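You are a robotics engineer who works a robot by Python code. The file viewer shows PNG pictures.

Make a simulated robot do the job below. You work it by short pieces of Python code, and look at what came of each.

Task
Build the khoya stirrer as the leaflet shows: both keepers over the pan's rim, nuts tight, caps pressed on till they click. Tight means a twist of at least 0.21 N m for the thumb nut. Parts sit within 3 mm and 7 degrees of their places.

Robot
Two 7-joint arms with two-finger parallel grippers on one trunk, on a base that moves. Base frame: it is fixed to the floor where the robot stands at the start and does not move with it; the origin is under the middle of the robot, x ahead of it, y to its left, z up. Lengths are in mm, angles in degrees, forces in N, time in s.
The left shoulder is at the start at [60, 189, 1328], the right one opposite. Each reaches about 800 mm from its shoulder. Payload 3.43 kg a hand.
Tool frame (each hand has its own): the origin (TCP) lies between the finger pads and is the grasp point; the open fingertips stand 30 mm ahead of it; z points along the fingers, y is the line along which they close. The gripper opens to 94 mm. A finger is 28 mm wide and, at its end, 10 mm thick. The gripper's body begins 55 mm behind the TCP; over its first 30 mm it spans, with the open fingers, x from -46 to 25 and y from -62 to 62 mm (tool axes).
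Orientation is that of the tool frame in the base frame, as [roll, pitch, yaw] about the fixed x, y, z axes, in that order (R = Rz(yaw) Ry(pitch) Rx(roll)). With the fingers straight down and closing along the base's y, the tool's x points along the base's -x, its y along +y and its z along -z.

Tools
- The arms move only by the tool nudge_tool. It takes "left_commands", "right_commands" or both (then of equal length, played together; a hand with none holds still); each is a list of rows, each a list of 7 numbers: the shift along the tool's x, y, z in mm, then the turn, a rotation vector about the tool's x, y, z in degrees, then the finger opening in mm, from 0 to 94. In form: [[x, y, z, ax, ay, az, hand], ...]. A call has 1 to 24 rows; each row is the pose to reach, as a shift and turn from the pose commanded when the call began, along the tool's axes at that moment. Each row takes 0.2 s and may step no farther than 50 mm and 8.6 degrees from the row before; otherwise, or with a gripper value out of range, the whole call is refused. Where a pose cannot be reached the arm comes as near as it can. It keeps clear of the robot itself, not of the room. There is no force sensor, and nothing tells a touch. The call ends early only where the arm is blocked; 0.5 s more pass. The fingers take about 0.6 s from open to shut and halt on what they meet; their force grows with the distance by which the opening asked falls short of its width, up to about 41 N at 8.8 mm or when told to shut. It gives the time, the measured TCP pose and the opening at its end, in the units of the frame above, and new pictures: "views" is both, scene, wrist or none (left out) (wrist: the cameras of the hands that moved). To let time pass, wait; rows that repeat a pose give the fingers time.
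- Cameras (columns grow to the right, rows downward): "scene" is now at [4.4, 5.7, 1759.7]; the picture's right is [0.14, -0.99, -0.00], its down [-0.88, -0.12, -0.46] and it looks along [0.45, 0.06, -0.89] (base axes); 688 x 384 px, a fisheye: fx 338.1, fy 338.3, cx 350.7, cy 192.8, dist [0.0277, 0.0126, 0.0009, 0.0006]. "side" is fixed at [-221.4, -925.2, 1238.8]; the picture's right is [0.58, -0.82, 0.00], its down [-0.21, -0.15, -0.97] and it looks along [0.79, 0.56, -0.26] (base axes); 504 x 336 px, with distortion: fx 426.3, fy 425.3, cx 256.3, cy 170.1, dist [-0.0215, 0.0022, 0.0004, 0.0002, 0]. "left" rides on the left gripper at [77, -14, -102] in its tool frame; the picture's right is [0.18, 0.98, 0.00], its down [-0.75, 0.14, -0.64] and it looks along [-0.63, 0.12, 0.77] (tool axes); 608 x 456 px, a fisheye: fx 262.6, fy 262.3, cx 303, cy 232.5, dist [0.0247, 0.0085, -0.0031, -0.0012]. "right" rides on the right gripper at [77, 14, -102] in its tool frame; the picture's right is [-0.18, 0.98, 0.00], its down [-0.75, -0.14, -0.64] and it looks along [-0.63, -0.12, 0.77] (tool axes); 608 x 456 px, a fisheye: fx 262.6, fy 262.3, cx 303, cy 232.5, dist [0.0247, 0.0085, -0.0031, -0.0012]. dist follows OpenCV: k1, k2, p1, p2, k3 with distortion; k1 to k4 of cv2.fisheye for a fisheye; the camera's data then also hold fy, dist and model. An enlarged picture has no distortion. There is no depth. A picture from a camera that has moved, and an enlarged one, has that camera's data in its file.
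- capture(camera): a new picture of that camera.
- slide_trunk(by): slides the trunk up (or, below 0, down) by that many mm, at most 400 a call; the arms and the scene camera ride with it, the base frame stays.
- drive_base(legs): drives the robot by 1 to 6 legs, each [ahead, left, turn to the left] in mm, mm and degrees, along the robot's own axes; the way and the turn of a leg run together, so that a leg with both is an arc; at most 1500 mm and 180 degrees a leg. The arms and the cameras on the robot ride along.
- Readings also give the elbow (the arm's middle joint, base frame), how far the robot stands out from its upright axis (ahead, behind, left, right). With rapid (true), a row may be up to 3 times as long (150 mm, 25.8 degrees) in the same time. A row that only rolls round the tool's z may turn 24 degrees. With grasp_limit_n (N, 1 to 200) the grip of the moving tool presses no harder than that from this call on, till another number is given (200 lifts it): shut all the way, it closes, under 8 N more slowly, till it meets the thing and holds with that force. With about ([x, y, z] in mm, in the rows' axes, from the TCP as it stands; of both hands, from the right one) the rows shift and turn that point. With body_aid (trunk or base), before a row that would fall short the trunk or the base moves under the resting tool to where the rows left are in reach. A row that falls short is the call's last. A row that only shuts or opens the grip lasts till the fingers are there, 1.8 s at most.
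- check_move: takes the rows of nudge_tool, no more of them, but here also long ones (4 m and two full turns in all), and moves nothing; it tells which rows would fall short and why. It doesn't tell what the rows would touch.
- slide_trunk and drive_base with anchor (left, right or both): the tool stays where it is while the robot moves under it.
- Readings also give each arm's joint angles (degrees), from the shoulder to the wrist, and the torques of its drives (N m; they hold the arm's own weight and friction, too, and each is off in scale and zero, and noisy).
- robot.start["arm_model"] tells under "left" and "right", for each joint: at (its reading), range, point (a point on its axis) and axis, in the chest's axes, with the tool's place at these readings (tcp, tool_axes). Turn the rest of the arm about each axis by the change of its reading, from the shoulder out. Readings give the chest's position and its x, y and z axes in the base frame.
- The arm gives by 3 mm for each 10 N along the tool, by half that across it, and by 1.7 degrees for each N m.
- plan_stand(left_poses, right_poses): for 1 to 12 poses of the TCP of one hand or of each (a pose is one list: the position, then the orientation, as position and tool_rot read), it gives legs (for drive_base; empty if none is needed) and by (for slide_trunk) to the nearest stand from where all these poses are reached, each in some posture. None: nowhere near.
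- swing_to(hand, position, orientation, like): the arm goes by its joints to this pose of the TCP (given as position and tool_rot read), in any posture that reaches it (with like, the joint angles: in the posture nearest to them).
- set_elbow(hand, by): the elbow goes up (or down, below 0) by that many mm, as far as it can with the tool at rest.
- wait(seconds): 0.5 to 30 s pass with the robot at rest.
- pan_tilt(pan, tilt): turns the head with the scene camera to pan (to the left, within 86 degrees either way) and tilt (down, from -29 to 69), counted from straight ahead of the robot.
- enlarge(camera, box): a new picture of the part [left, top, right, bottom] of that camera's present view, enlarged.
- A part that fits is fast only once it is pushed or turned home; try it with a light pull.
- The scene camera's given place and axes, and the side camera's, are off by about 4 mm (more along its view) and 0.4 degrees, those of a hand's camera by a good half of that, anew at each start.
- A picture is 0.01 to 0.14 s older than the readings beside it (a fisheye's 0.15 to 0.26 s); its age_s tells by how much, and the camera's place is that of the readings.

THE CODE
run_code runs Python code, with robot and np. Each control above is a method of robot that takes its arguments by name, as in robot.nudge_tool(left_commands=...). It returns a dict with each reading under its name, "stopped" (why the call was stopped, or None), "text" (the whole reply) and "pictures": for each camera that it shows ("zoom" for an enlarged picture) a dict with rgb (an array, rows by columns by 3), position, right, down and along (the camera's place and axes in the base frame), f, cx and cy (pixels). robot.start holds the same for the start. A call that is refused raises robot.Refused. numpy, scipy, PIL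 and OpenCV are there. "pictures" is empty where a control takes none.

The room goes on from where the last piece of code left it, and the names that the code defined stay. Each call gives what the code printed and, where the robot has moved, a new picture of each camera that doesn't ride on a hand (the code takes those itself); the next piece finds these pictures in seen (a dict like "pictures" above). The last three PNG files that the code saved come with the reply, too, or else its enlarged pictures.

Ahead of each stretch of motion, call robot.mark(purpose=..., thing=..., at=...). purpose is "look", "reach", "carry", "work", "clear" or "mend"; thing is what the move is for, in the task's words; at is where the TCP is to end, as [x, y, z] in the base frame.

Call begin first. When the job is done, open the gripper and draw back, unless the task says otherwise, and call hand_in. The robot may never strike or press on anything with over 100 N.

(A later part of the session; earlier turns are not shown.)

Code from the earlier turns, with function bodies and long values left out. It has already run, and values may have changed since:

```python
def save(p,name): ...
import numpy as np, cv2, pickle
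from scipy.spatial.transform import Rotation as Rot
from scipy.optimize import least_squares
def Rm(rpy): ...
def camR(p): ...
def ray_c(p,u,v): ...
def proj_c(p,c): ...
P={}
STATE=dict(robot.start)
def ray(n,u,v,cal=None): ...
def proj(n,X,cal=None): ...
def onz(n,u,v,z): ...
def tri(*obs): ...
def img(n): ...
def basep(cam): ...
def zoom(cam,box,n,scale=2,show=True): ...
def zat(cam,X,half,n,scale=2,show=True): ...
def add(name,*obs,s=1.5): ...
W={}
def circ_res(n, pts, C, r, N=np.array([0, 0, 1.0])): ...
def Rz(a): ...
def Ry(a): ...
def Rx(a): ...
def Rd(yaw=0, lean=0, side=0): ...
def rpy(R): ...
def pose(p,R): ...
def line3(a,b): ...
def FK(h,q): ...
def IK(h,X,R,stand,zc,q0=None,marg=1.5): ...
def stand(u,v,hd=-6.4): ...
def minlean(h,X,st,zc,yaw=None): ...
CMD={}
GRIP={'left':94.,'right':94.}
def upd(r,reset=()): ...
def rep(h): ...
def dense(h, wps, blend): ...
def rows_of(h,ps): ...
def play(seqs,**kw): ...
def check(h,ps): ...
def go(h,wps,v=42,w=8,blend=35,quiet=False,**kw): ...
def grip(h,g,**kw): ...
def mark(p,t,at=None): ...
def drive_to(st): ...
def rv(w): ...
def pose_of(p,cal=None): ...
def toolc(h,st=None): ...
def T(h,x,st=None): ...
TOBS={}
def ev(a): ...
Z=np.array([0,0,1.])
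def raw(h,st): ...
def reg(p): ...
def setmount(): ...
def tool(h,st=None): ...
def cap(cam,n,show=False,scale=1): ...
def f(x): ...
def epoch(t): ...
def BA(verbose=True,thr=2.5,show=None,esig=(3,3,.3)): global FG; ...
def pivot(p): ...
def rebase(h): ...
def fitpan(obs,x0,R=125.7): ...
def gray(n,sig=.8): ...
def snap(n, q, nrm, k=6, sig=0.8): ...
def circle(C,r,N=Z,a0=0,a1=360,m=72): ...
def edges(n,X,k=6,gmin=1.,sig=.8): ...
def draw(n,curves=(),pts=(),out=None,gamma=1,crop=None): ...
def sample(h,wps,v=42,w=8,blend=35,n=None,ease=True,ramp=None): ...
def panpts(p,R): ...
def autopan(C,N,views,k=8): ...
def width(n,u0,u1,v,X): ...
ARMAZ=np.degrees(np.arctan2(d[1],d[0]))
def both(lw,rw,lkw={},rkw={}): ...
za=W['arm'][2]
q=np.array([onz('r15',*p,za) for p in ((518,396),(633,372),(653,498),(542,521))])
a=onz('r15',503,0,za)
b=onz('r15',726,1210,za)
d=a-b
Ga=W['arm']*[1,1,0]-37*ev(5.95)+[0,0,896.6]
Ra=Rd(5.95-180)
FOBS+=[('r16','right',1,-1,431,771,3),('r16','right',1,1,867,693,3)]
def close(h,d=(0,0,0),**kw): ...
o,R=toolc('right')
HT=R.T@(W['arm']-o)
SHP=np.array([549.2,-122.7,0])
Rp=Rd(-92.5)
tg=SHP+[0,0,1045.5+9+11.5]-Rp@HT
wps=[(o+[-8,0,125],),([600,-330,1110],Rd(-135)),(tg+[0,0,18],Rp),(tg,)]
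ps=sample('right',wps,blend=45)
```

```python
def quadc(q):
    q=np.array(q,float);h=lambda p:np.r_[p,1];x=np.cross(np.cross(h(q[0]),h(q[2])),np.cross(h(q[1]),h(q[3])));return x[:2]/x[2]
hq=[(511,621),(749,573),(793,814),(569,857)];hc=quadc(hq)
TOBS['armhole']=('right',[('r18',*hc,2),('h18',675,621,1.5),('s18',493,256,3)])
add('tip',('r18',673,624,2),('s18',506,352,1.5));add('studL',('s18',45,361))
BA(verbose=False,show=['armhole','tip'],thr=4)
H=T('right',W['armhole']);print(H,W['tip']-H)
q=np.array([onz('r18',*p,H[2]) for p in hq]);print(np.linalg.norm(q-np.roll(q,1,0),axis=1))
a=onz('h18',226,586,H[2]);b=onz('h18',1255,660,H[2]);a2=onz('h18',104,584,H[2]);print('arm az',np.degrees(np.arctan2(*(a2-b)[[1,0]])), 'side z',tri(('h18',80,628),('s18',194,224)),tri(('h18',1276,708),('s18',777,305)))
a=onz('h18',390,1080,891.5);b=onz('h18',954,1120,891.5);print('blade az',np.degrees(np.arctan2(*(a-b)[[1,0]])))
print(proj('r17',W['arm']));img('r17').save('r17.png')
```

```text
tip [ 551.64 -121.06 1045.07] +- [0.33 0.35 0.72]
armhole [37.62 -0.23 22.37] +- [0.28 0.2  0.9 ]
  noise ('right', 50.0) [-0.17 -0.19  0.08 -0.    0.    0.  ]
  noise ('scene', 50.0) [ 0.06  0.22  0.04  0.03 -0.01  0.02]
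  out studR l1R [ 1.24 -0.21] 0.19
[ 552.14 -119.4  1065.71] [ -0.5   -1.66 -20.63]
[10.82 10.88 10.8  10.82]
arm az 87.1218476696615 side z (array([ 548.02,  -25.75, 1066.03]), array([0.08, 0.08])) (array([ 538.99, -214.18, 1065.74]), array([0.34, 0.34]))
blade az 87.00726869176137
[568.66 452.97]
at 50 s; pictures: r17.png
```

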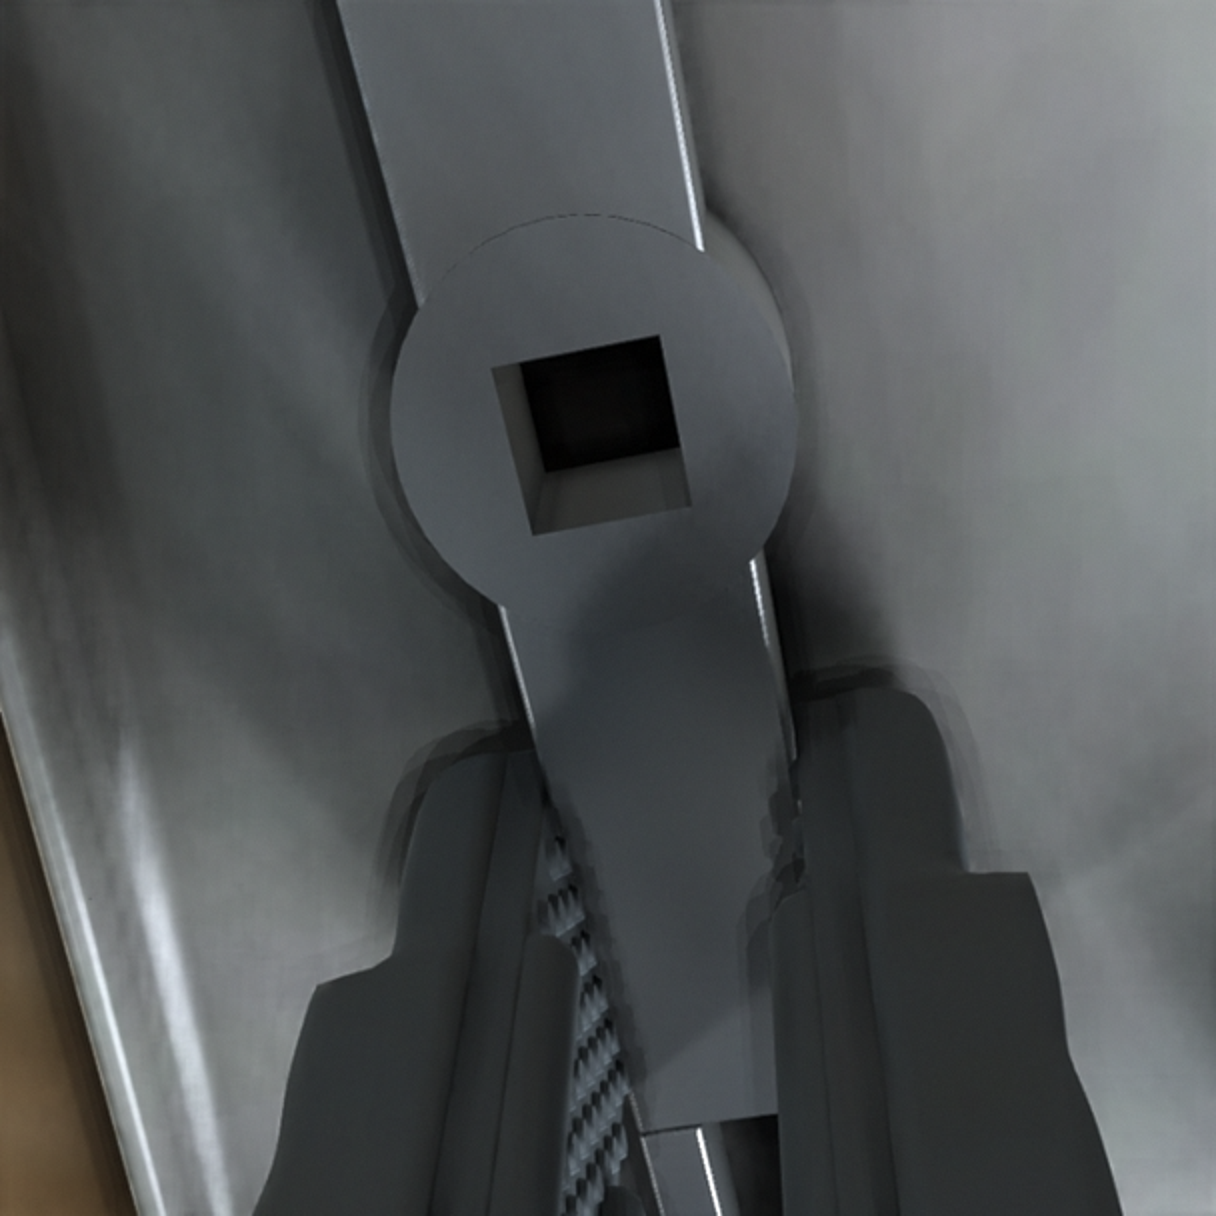

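```python
SIGN={'scene':(.4,.04),'left':(.7,.06),'right':(.7,.06)};BA(verbose=True,show=['armhole','tip','studL','studR'],thr=3)
H=T('right',W['armhole']);d=W['tip']-H;print(d)
def shift(h,d,v=8,pre=None,R=None,g=None,**kw):
    c,Rc=CMD[h];d=np.array(d,float);R=Rc if R is None else R
    w=[(c+np.r_[d[:2],pre],R,g)] if pre is not None else []
    return go(h,w+[(c+d,R,g)],v=v,blend=2,**kw)
shift('right',[d[0],d[1],-15],pre=-5,v=6)
zat('right',T('right',HT+[0,0,10]),40,'r19');zat('side',SHP+[0,0,1050],42,'s19')
```

```text
scene [-1.3   1.83 -3.37  0.52  0.01 -0.2 ] +- [0.98 1.22 1.2  0.08 0.06 0.05]
side [-0.41  0.73  2.46 -0.14 -0.36  0.25] +- [0.84 1.01 1.16 0.05 0.05 0.06]
left [ 1.77 -1.84 -2.47  0.04  0.06 -0.17] +- [0.2  0.47 0.56 0.08 0.06 0.05]
right [ 0.03 -0.13  2.4  -0.1   0.14 -0.03] +- [0.28 0.48 0.64 0.09 0.09 0.08]
FG [13.7   0.93 29.92] chi2 216.5 dof 286 epochs [ 0.13 -1.11  0.03] [0.61 0.65 0.05]
studL [ 557.3    42.2  1026.04] +- [0.35 0.41 0.72]
studR [ 543.12 -287.09 1026.33] +- [0.34 0.32 0.71]
tip [ 551.37 -121.22 1045.21] +- [0.5  0.52 0.76]
armhole [37.78 -0.19 22.09] +- [0.35 0.22 1.1 ]
  noise ('right', 50.0) [-0.45 -0.39  0.18 -0.    0.    0.  ]
  noise ('scene', 50.0) [ 0.05  0.24  0.03  0.03 -0.01  0.02]
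  out studL l1L [0.95 0.04] 0.24
  out studR l1R [ 1.13 -0.25] 0.19
  out fleft s1lf [-1.3  -0.32] 0.43
[ -0.54  -1.78 -20.87]
right t=51.2 pos [ 549.94 -158.69 1074.15] rot [-179.6, -0.1, 87.1] grip 17.1 err [1.12 3.5  2.43] [ 0.    0.21 -0.27] stopped None
   q [-29.6, 31.5, 36.7, 80.0, 0.2, 32.0, 115.8] tq [0.97, -15.88, -8.43, -4.11, 0.0, -0.24, -0.05] chest [130.4, -127.8, 1326.8]
at 51 s; pictures: scene, side, r19.png, s19.png
```

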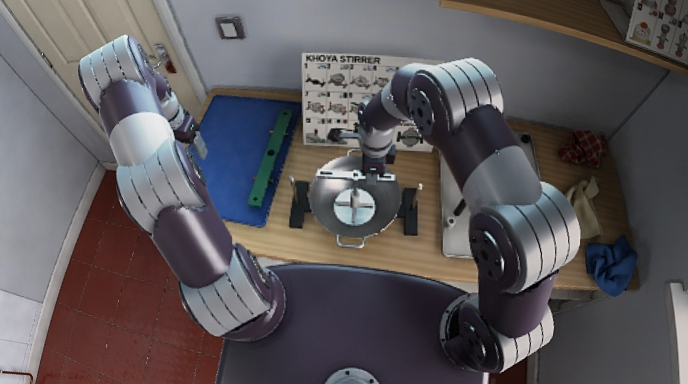

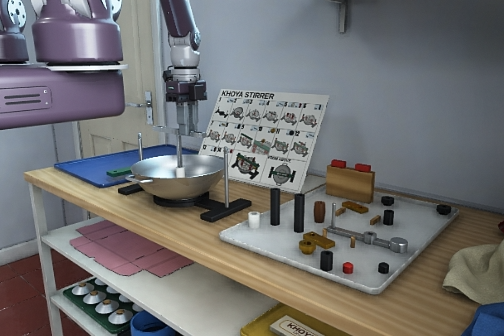

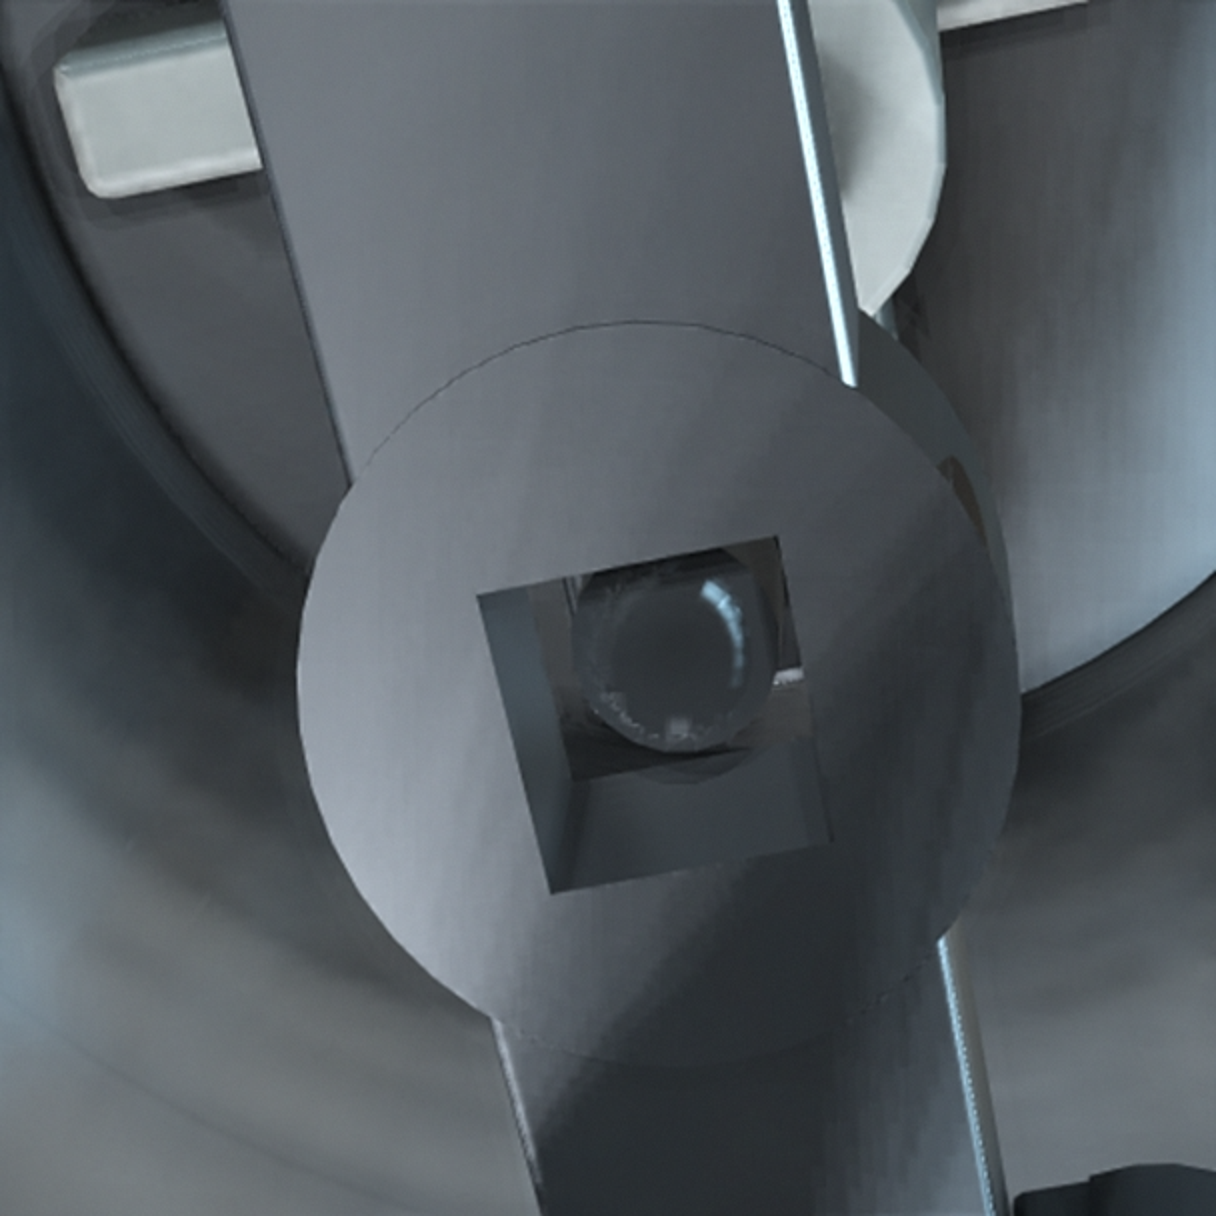

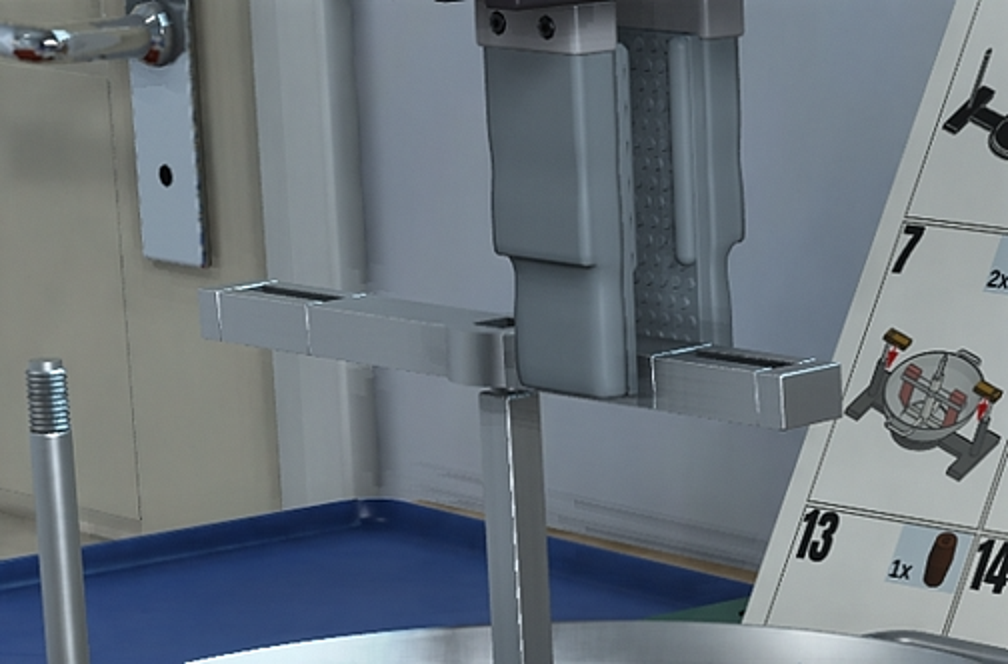

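```python
def ont(n,u,v,zt,h='right'):
    # pixel of a hand camera -> tool coordinates on the plane z_tool=zt
    o,R=toolc(h,P[n]['state']);c,d=ray(n,u,v);c=R.T@(c-o);d=R.T@d;return c+d*(zt-c[2])/d[2]
hc=quadc([(477,595),(778,535),(833,841),(551,894)])
a=ont('r19',*hc,21.5);b=ont('r19',674,660,21.5+5.9);print(a,b,b-a)
print(ont('r19',802,680,21.5+14.4)-a,ont('r19',565,580,21.5+14.4)-a,ont('r19',570,781,21.5+11.8)-a)
A=np.array(img('s18').convert('L'),float)[420:600,440:600].mean(0);B=np.array(img('s19').convert('L'),float)[420:600,440:600].mean(0)
print([(k,round(np.abs(np.roll(A,k)-B)[10:-10].mean(),2)) for k in range(-3,4)])
```

```text
[37.98 -0.1  21.5 ] [38.24  0.23 27.4 ] [0.26 0.33 5.9 ]
[-3.92  4.29 14.4 ] [ 1.51 -4.1  14.4 ] [-5.24 -5.38 11.8 ]
[(-3, np.float64(3.57)), (-2, np.float64(2.66)), (-1, np.float64(1.65)), (0, np.float64(0.77)), (1, np.float64(1.61)), (2, np.float64(2.56)), (3, np.float64(3.46))]
at 51 s; pictures: none, as the robot has not moved
```

```python
R=CMD['right'][1];d=R@[.26,.33,0]
shift('right',[d[0],d[1],-12],pre=-1,v=5)
zat('right',T('right',HT+[0,0,10]),40,'r20',scale=1);zat('side',SHP+[0,0,1040],42,'s20')
```

```text
right t=52.3 pos [ 549.83 -158.55 1059.83] rot [-179.6, -0.1, 87.1] grip 17.1 err [0.67 3.39 0.1 ] [ 0.04  0.28 -0.19] stopped None
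   q [-29.6, 33.3, 37.1, 79.0, 0.3, 30.8, 115.7] tq [1.55, -15.49, -8.57, -4.1, 0.05, -0.32, -0.07] chest [130.2, -127.7, 1326.8]
at 52 s; pictures: scene, side, r20.png, s20.png
```

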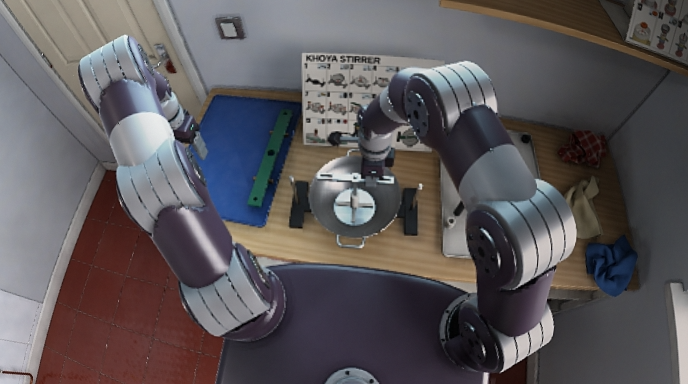

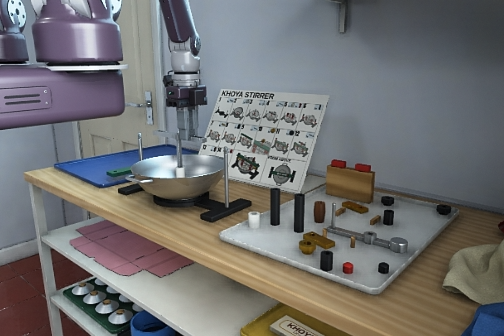

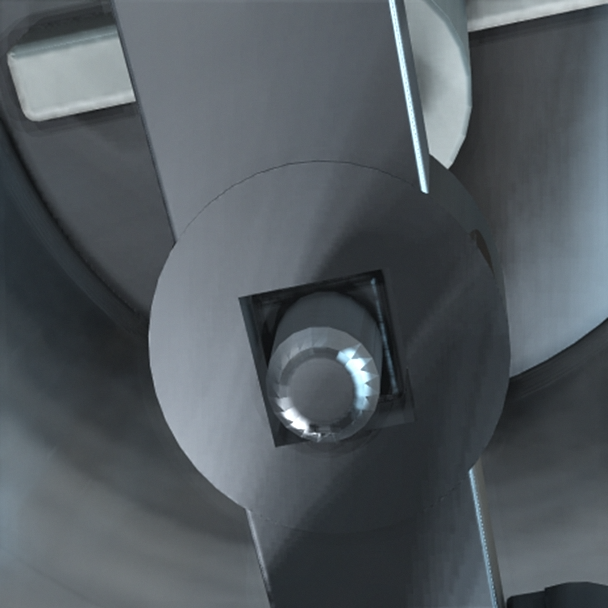

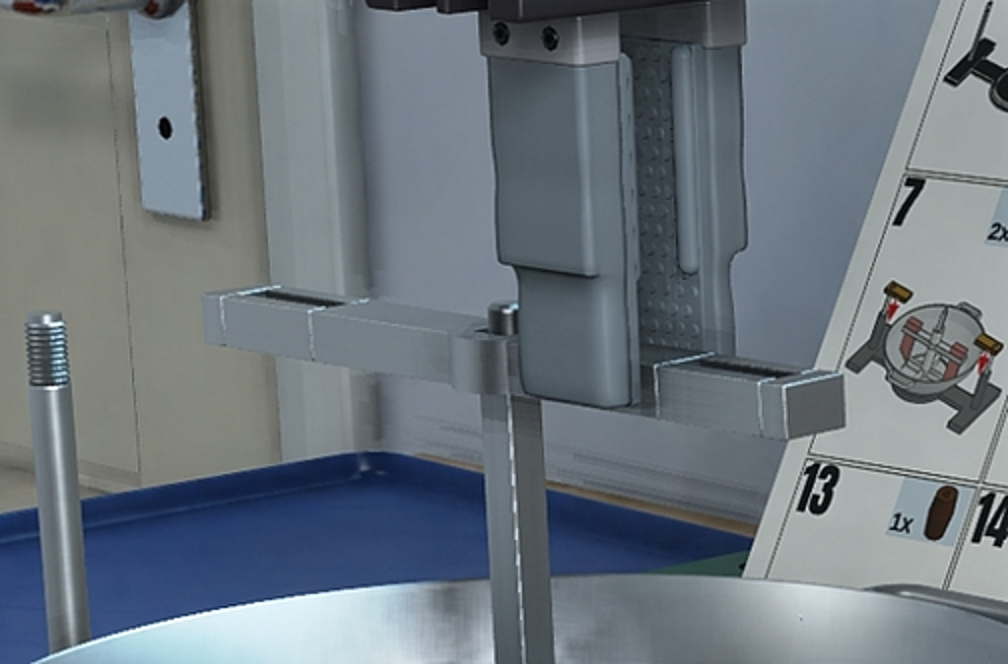

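```python
shift('right',[0,0,-77.5],v=16)
cap('right','r21',True,2);zat('side',SHP+[0,0,985],42,'s21')
```

```text
right t=54.0 pos [ 549.91 -158.09  982.57] rot [-179.7, -0.1, 87.2] grip 17.1 err [0.75 3.85 0.34] [ 0.05  0.13 -0.33] stopped None
   q [-29.7, 45.3, 38.7, 72.0, 0.5, 24.0, 115.6] tq [0.78, -15.55, -6.87, -2.44, 0.11, -0.13, -0.06] chest [130.3, -128.0, 1326.9]
at 54 s; pictures: scene, side, r21.png, s21.png
```

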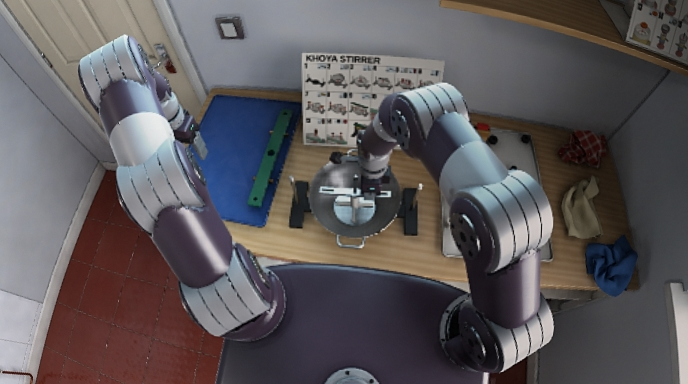

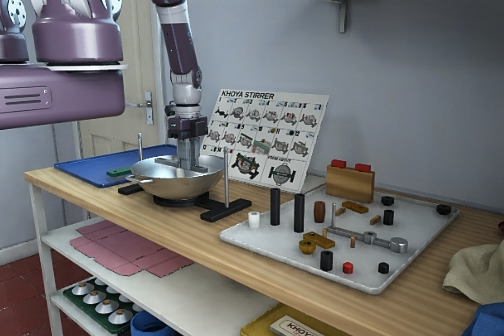

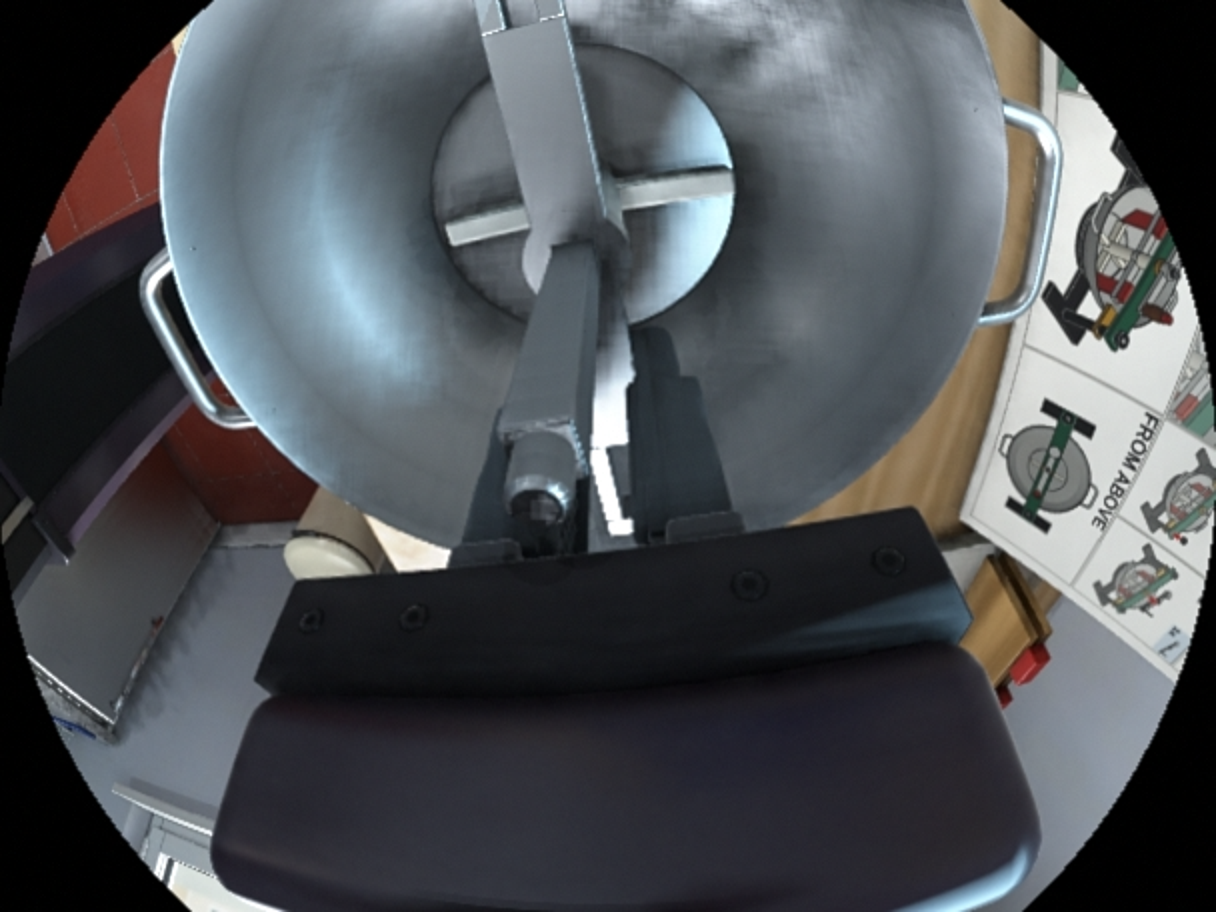

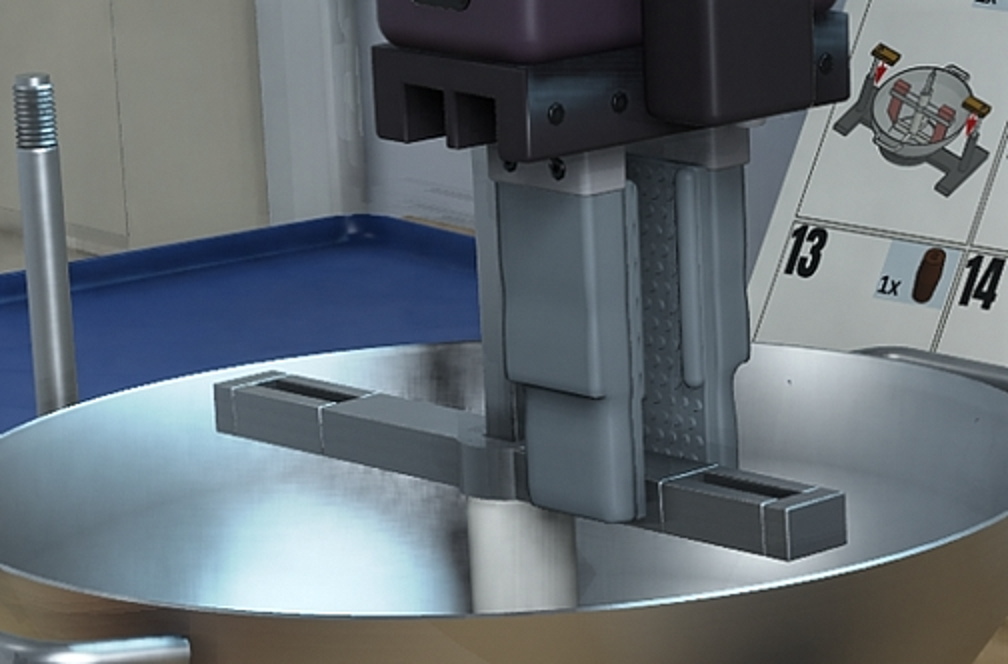

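```python
def release(h,g,d=(0,0,0)):
    c,R=CMD[h];c=c+np.array(d,float);play({h:[(c,R,g)]})
BIAS={'left':np.zeros(3),'right':np.zeros(3)}
def soft_rebase(h,k=.6):
    # move the book-kept command part of the way to the (noisy) readings
    o1,R1=toolc(h);o2,R2=raw(h,STATE);o=.6*o1+.4*o2;c,R=CMD[h]
    CMD[h]=(c+k*(o-c),rv(k*Rot.from_matrix(R1@R.T).as_rotvec(degrees=True))@R)
o=toolc('right')[0];mark('clear','slotted arm',o+[0,-10,100])
release('right',32,[0,0,-.4]);soft_rebase('right',.8)
c=CMD['right'][0];Wh=W['white'].copy();Rw=Rd(-40);Gw=Wh*[1,1,0]+[0,0,Wh[2]-18+30]
mark('reach','white spacer',Gw)
wps=[(c+[0,-10,105],),([505,-385,1085],Rw,38),(Gw+[0,0,55],)]
ps=sample('right',wps,blend=40);print(len(ps),check('right',ps)['text'])
play({'right':ps});rep('right')
zat('right',Wh,60,'r22');zat('scene',SHP+[0,0,980],60,'h22');zoom('side',[135,115,235,200],'s22');print(proj('r22',Wh))
```

```text
14 every row is in reach
right t=58.2 pos [ 500.22 -398.87  962.05] rot [-179.9, 0.0, 140.1] grip 37.1 err [-1.6   0.84  0.27] [-0.16  0.01  0.17] stopped None
   q [6.3, 38.1, 48.2, 83.6, -0.6, 10.0, 27.7] tq [1.03, -14.25, -6.58, -1.85, -0.09, -0.25, 0.0] chest [131.1, -128.4, 1327.0]
[611.18 652.  ]
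at 58 s; pictures: scene, side, r22.png, h22.png, s22.png
```

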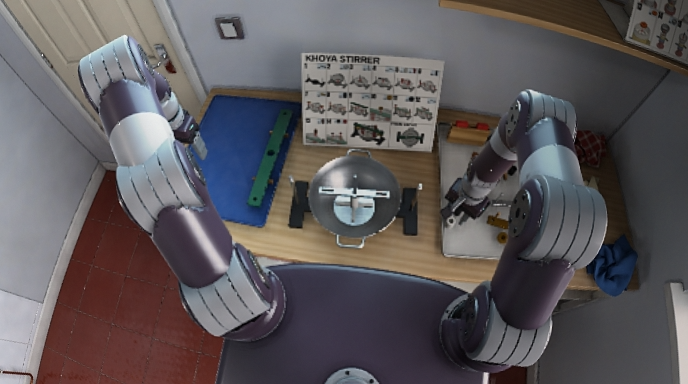

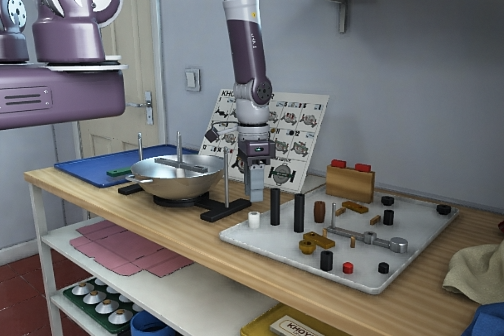

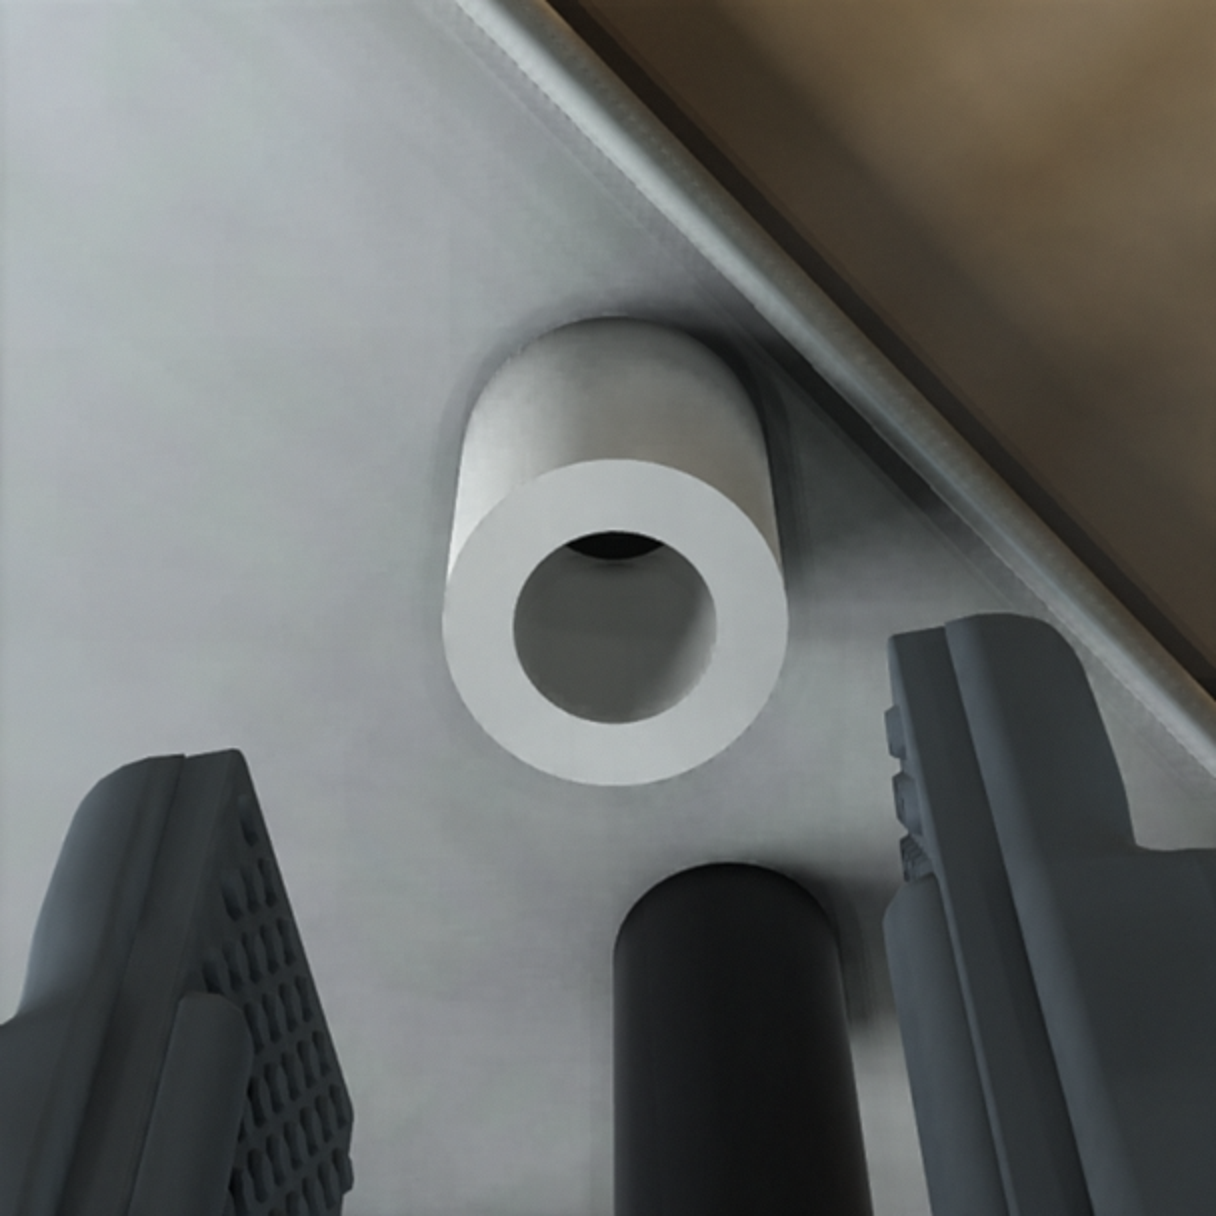

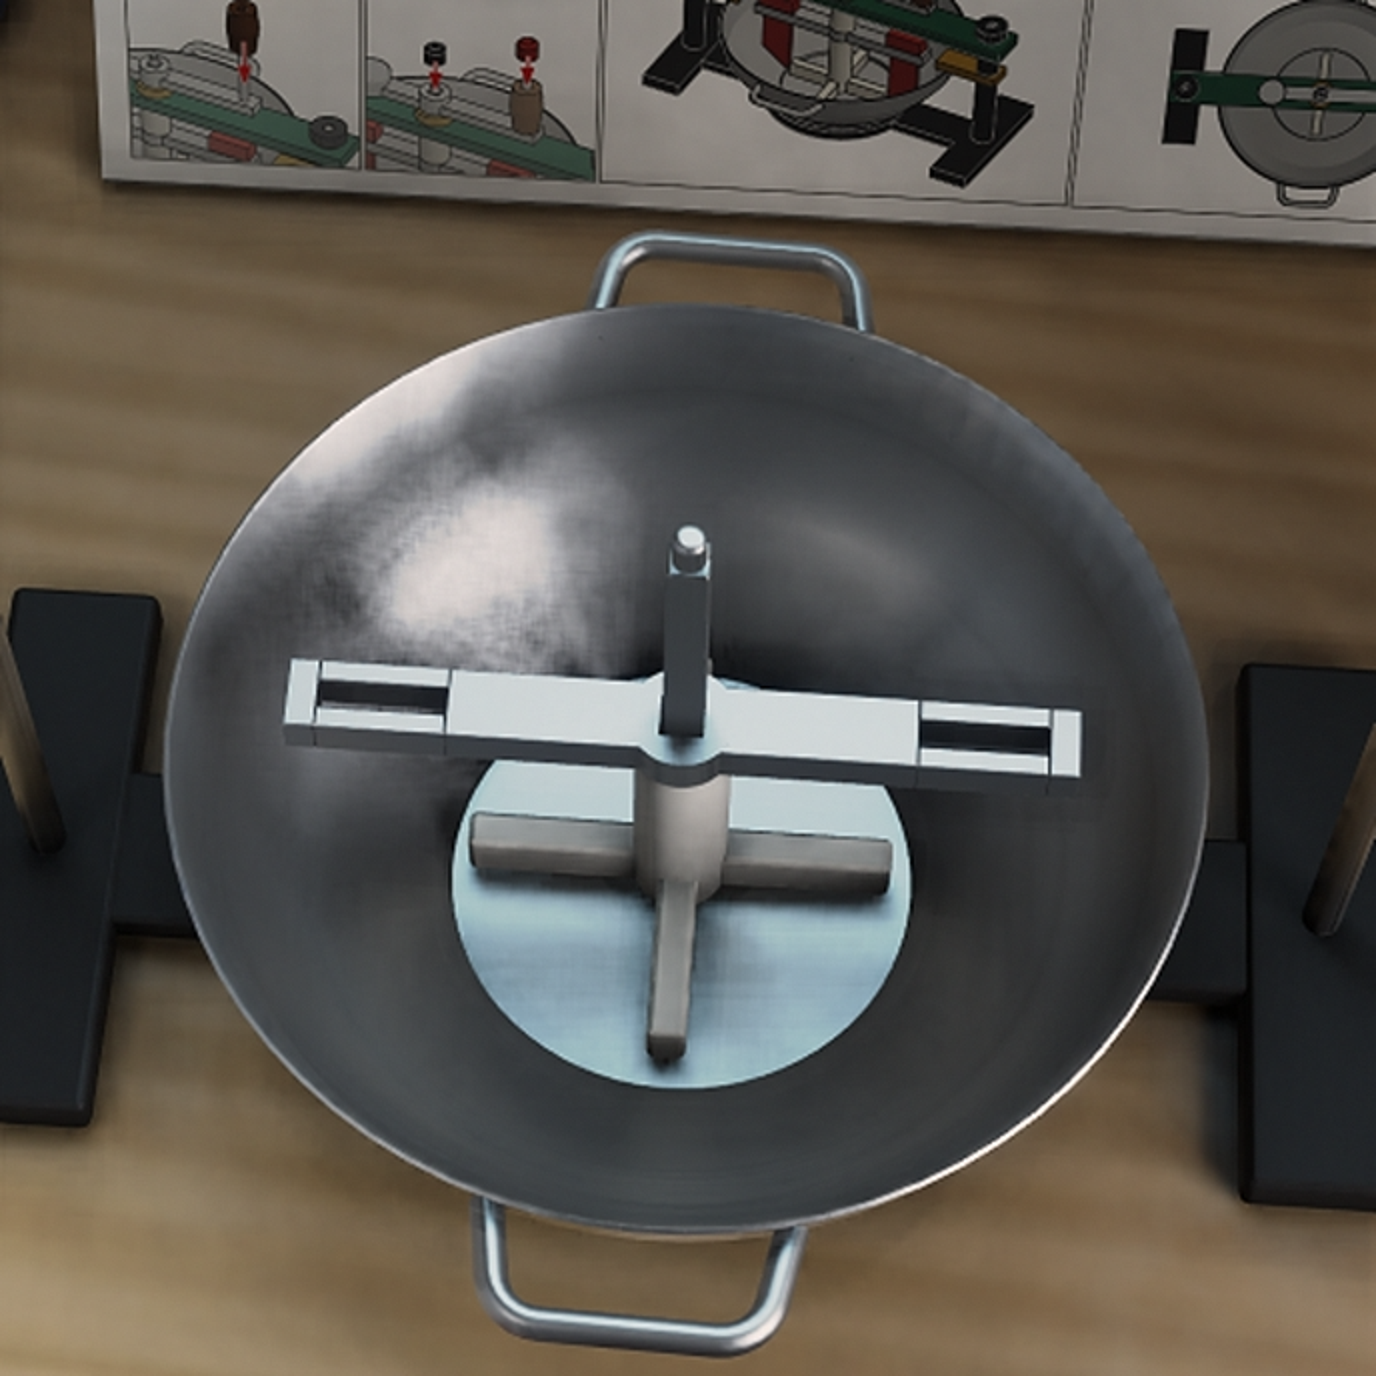

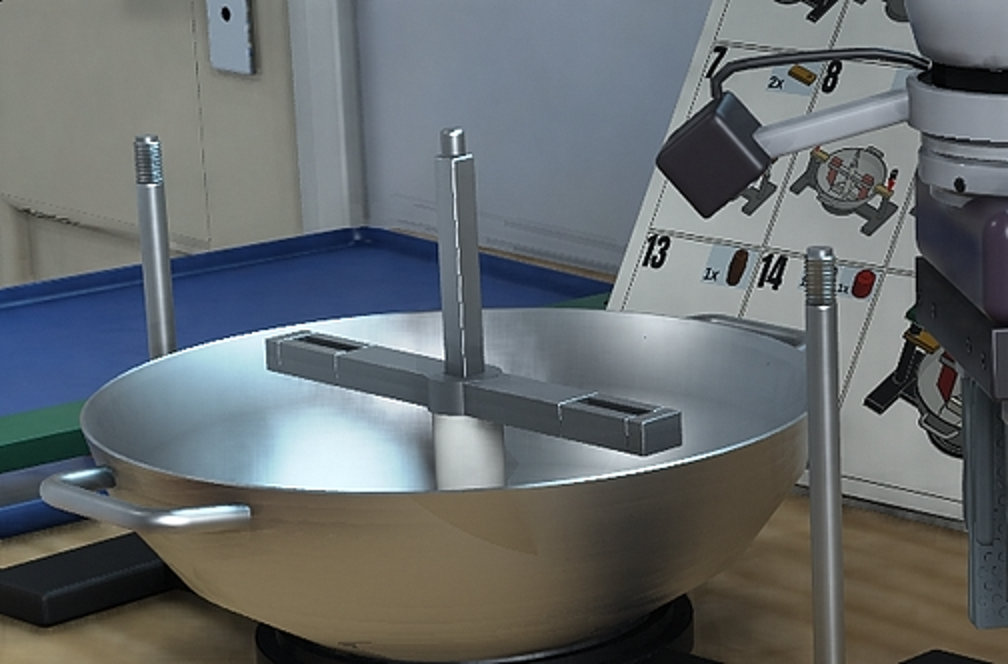

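```python
add('white',('r22',615,626,2));FOBS+=[('r22','right',1,-1,239,748,3),('r22','right',1,1,889,636,3)]
add('tip2',('h22',689,538),('s22',452,130))
BA(show=['white','tip2','studL','studR'],thr=3)
def fitcirc(n,C,r,ks=(25,8,4),a0=0,a1=360,fixr=None,gmin=1.5):
    C=np.array(C,float);x=np.r_[C[:2],r]
    for k in ks:
        e=edges(n,circle(np.r_[x[:2],C[2]],x[2],Z,a0,a1),k,gmin)
        s=least_squares(lambda x:np.r_[circ_res(n,e,np.r_[x[:2],C[2]],x[2]),0 if fixr is None else 100*(x[2]-fixr)],x,loss='cauchy');x=s.x
    return np.r_[x[:2],C[2]],x[2],len(e),np.median(np.abs(s.fun))
print(fitcirc('r22',W['white'],7));print(fitcirc('r22',W['white'],12));print([fitcirc('r22',np.r_[W['white'][:2],z],12,a0=80,a1=200) for z in (864,865)])
```

```text
scene [-1.22  1.66 -3.27  0.51 -0.01 -0.18] +- [0.97 1.22 1.18 0.08 0.06 0.05]
side [-0.67  0.73  2.58 -0.14 -0.35  0.28] +- [0.83 1.01 1.14 0.05 0.05 0.06]
left [ 1.74 -1.79 -2.39  0.05  0.07 -0.15] +- [0.19 0.46 0.55 0.08 0.05 0.05]
right [ 0.   -0.11  2.52 -0.09  0.15 -0.03] +- [0.27 0.48 0.64 0.09 0.09 0.08]
FG [13.68  0.9  29.9 ] chi2 222.1 dof 293 epochs [ 0.18 -0.93  0.03] [0.6  0.65 0.05]
studL [ 557.31   42.33 1026.01] +- [0.35 0.41 0.72]
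studR [ 543.05 -286.94 1026.21] +- [0.32 0.3  0.71]
white [ 501.6  -399.34  894.7 ] +- [0.43 0.43 0.95]
tip2 [ 552.01 -121.02 1045.23] +- [0.83 0.78 0.88]
  noise ('right', 58.2) [ 0.61 -1.04  0.54 -0.01 -0.01 -0.  ]
  noise ('scene', 58.2) [-0.  0. -0.  0.  0.  0.]
  out studL l1L [0.95 0.04] 0.24
  out studR l1R [ 1.12 -0.25] 0.19
  out fleft s1lf [-1.33 -0.33] 0.43
(array([ 501.69, -399.49,  894.7 ]), np.float64(7.558185400837448), 72, np.float64(0.22297593522402365))
(array([ 501.7 , -399.48,  894.7 ]), np.float64(12.814806616897977), 71, np.float64(0.24094517395987539))
[(array([ 501.71, -399.43,  864.  ]), np.float64(12.670554099484061), 60, np.float64(0.18420406237884657)), (array([ 501.46, -399.13,  865.  ]), np.float64(12.605994481629288), 60, np.float64(0.16316865573420886))]
at 58 s; pictures: none, as the robot has not moved
```

```python
def to(h,X,R=None,g=None):
    # waypoint that brings the best estimate of the present TCP to X
    o,Ro=toolc(h);c,Rc=CMD[h];return (c+np.array(X,float)-o,Rc if R is None else R@Ro.T@Rc,g)
def adopt(h): CMD[h]=toolc(h)
adopt('right')
Gw=np.array([501.65,-399.45,894.7-17+30])
go('right',[(Gw+[0,0,25],Rw,38),(Gw,Rw,36)],v=25,quiet=True)
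close('right')
zat('right',T('right',[0,0,25]),60,'r23',scale=1)
o,R=toolc('right');print(R.T@(fitcirc('r23',W['white'],7.5,ks=(12,5,3))[0]-o))
```

```text
right t=60.2 pos [ 501.02 -398.93  906.09] rot [179.7, 0.2, 140.1] grip 24.1 err [-0.63  0.52 -1.61] [ 0.06 -0.29  0.24] stopped None
   q [6.5, 49.4, 47.9, 75.7, 2.0, 6.6, 24.9] tq [1.0, -14.09, -6.59, -2.07, -0.07, -0.06, 0.02] chest [131.0, -128.3, 1327.0]
[ 0.7  -0.14 11.39]
at 60 s; pictures: scene, side, r23.png
```

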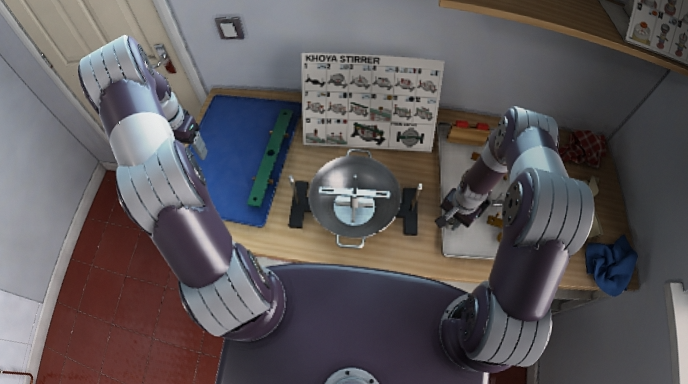

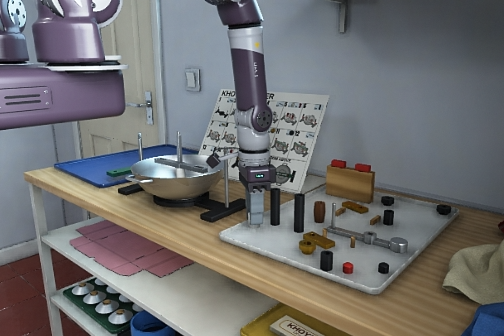

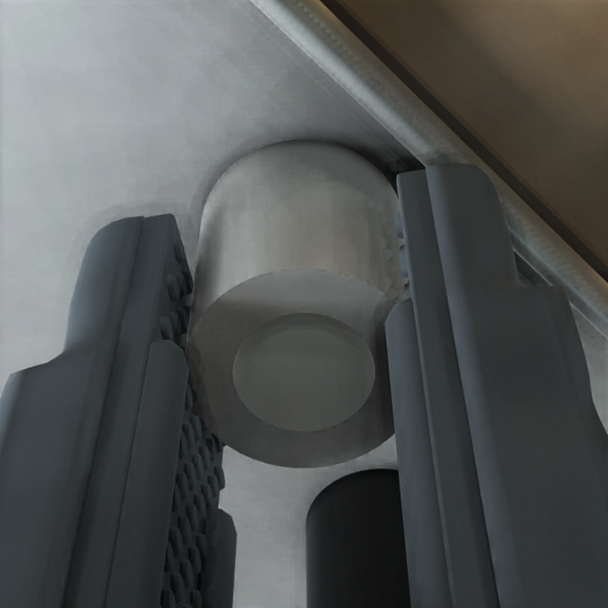

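```python
SHP=np.array([551.3,-121.4,0]);tg=SHP+[0,0,1045.2+9+42.3]-Rw@[.7,0,0]
soft_rebase('right',.5);c=CMD['right'][0]
mark('carry','white spacer',tg-[0,0,92])
ps=sample('right',[(c+[0,0,205],),(tg+[0,0,16],Rw),(tg,)],blend=60);print(len(ps),check('right',ps)['text'])
play({'right':ps});rep('right')
zat('right',T('right',[0,0,50]),60,'r24');zat('side',SHP+[0,0,1050],42,'s24');zat('scene',SHP+[0,0,1050],36,'h24')
```

```text
13 every row is in reach
right t=63.3 pos [ 555.57 -121.36 1097.02] rot [179.9, -0.2, 140.0] grip 24.1 err [3.73 0.49 0.52] [0.21 0.06 0.11] stopped None
   q [-33.7, 31.6, 34.5, 76.5, 0.3, 37.3, 67.0] tq [0.98, -15.72, -8.33, -3.84, -0.05, -0.21, -0.04] chest [131.4, -128.4, 1327.9]
at 63 s; pictures: scene, side, r24.png, s24.png, h24.png
```

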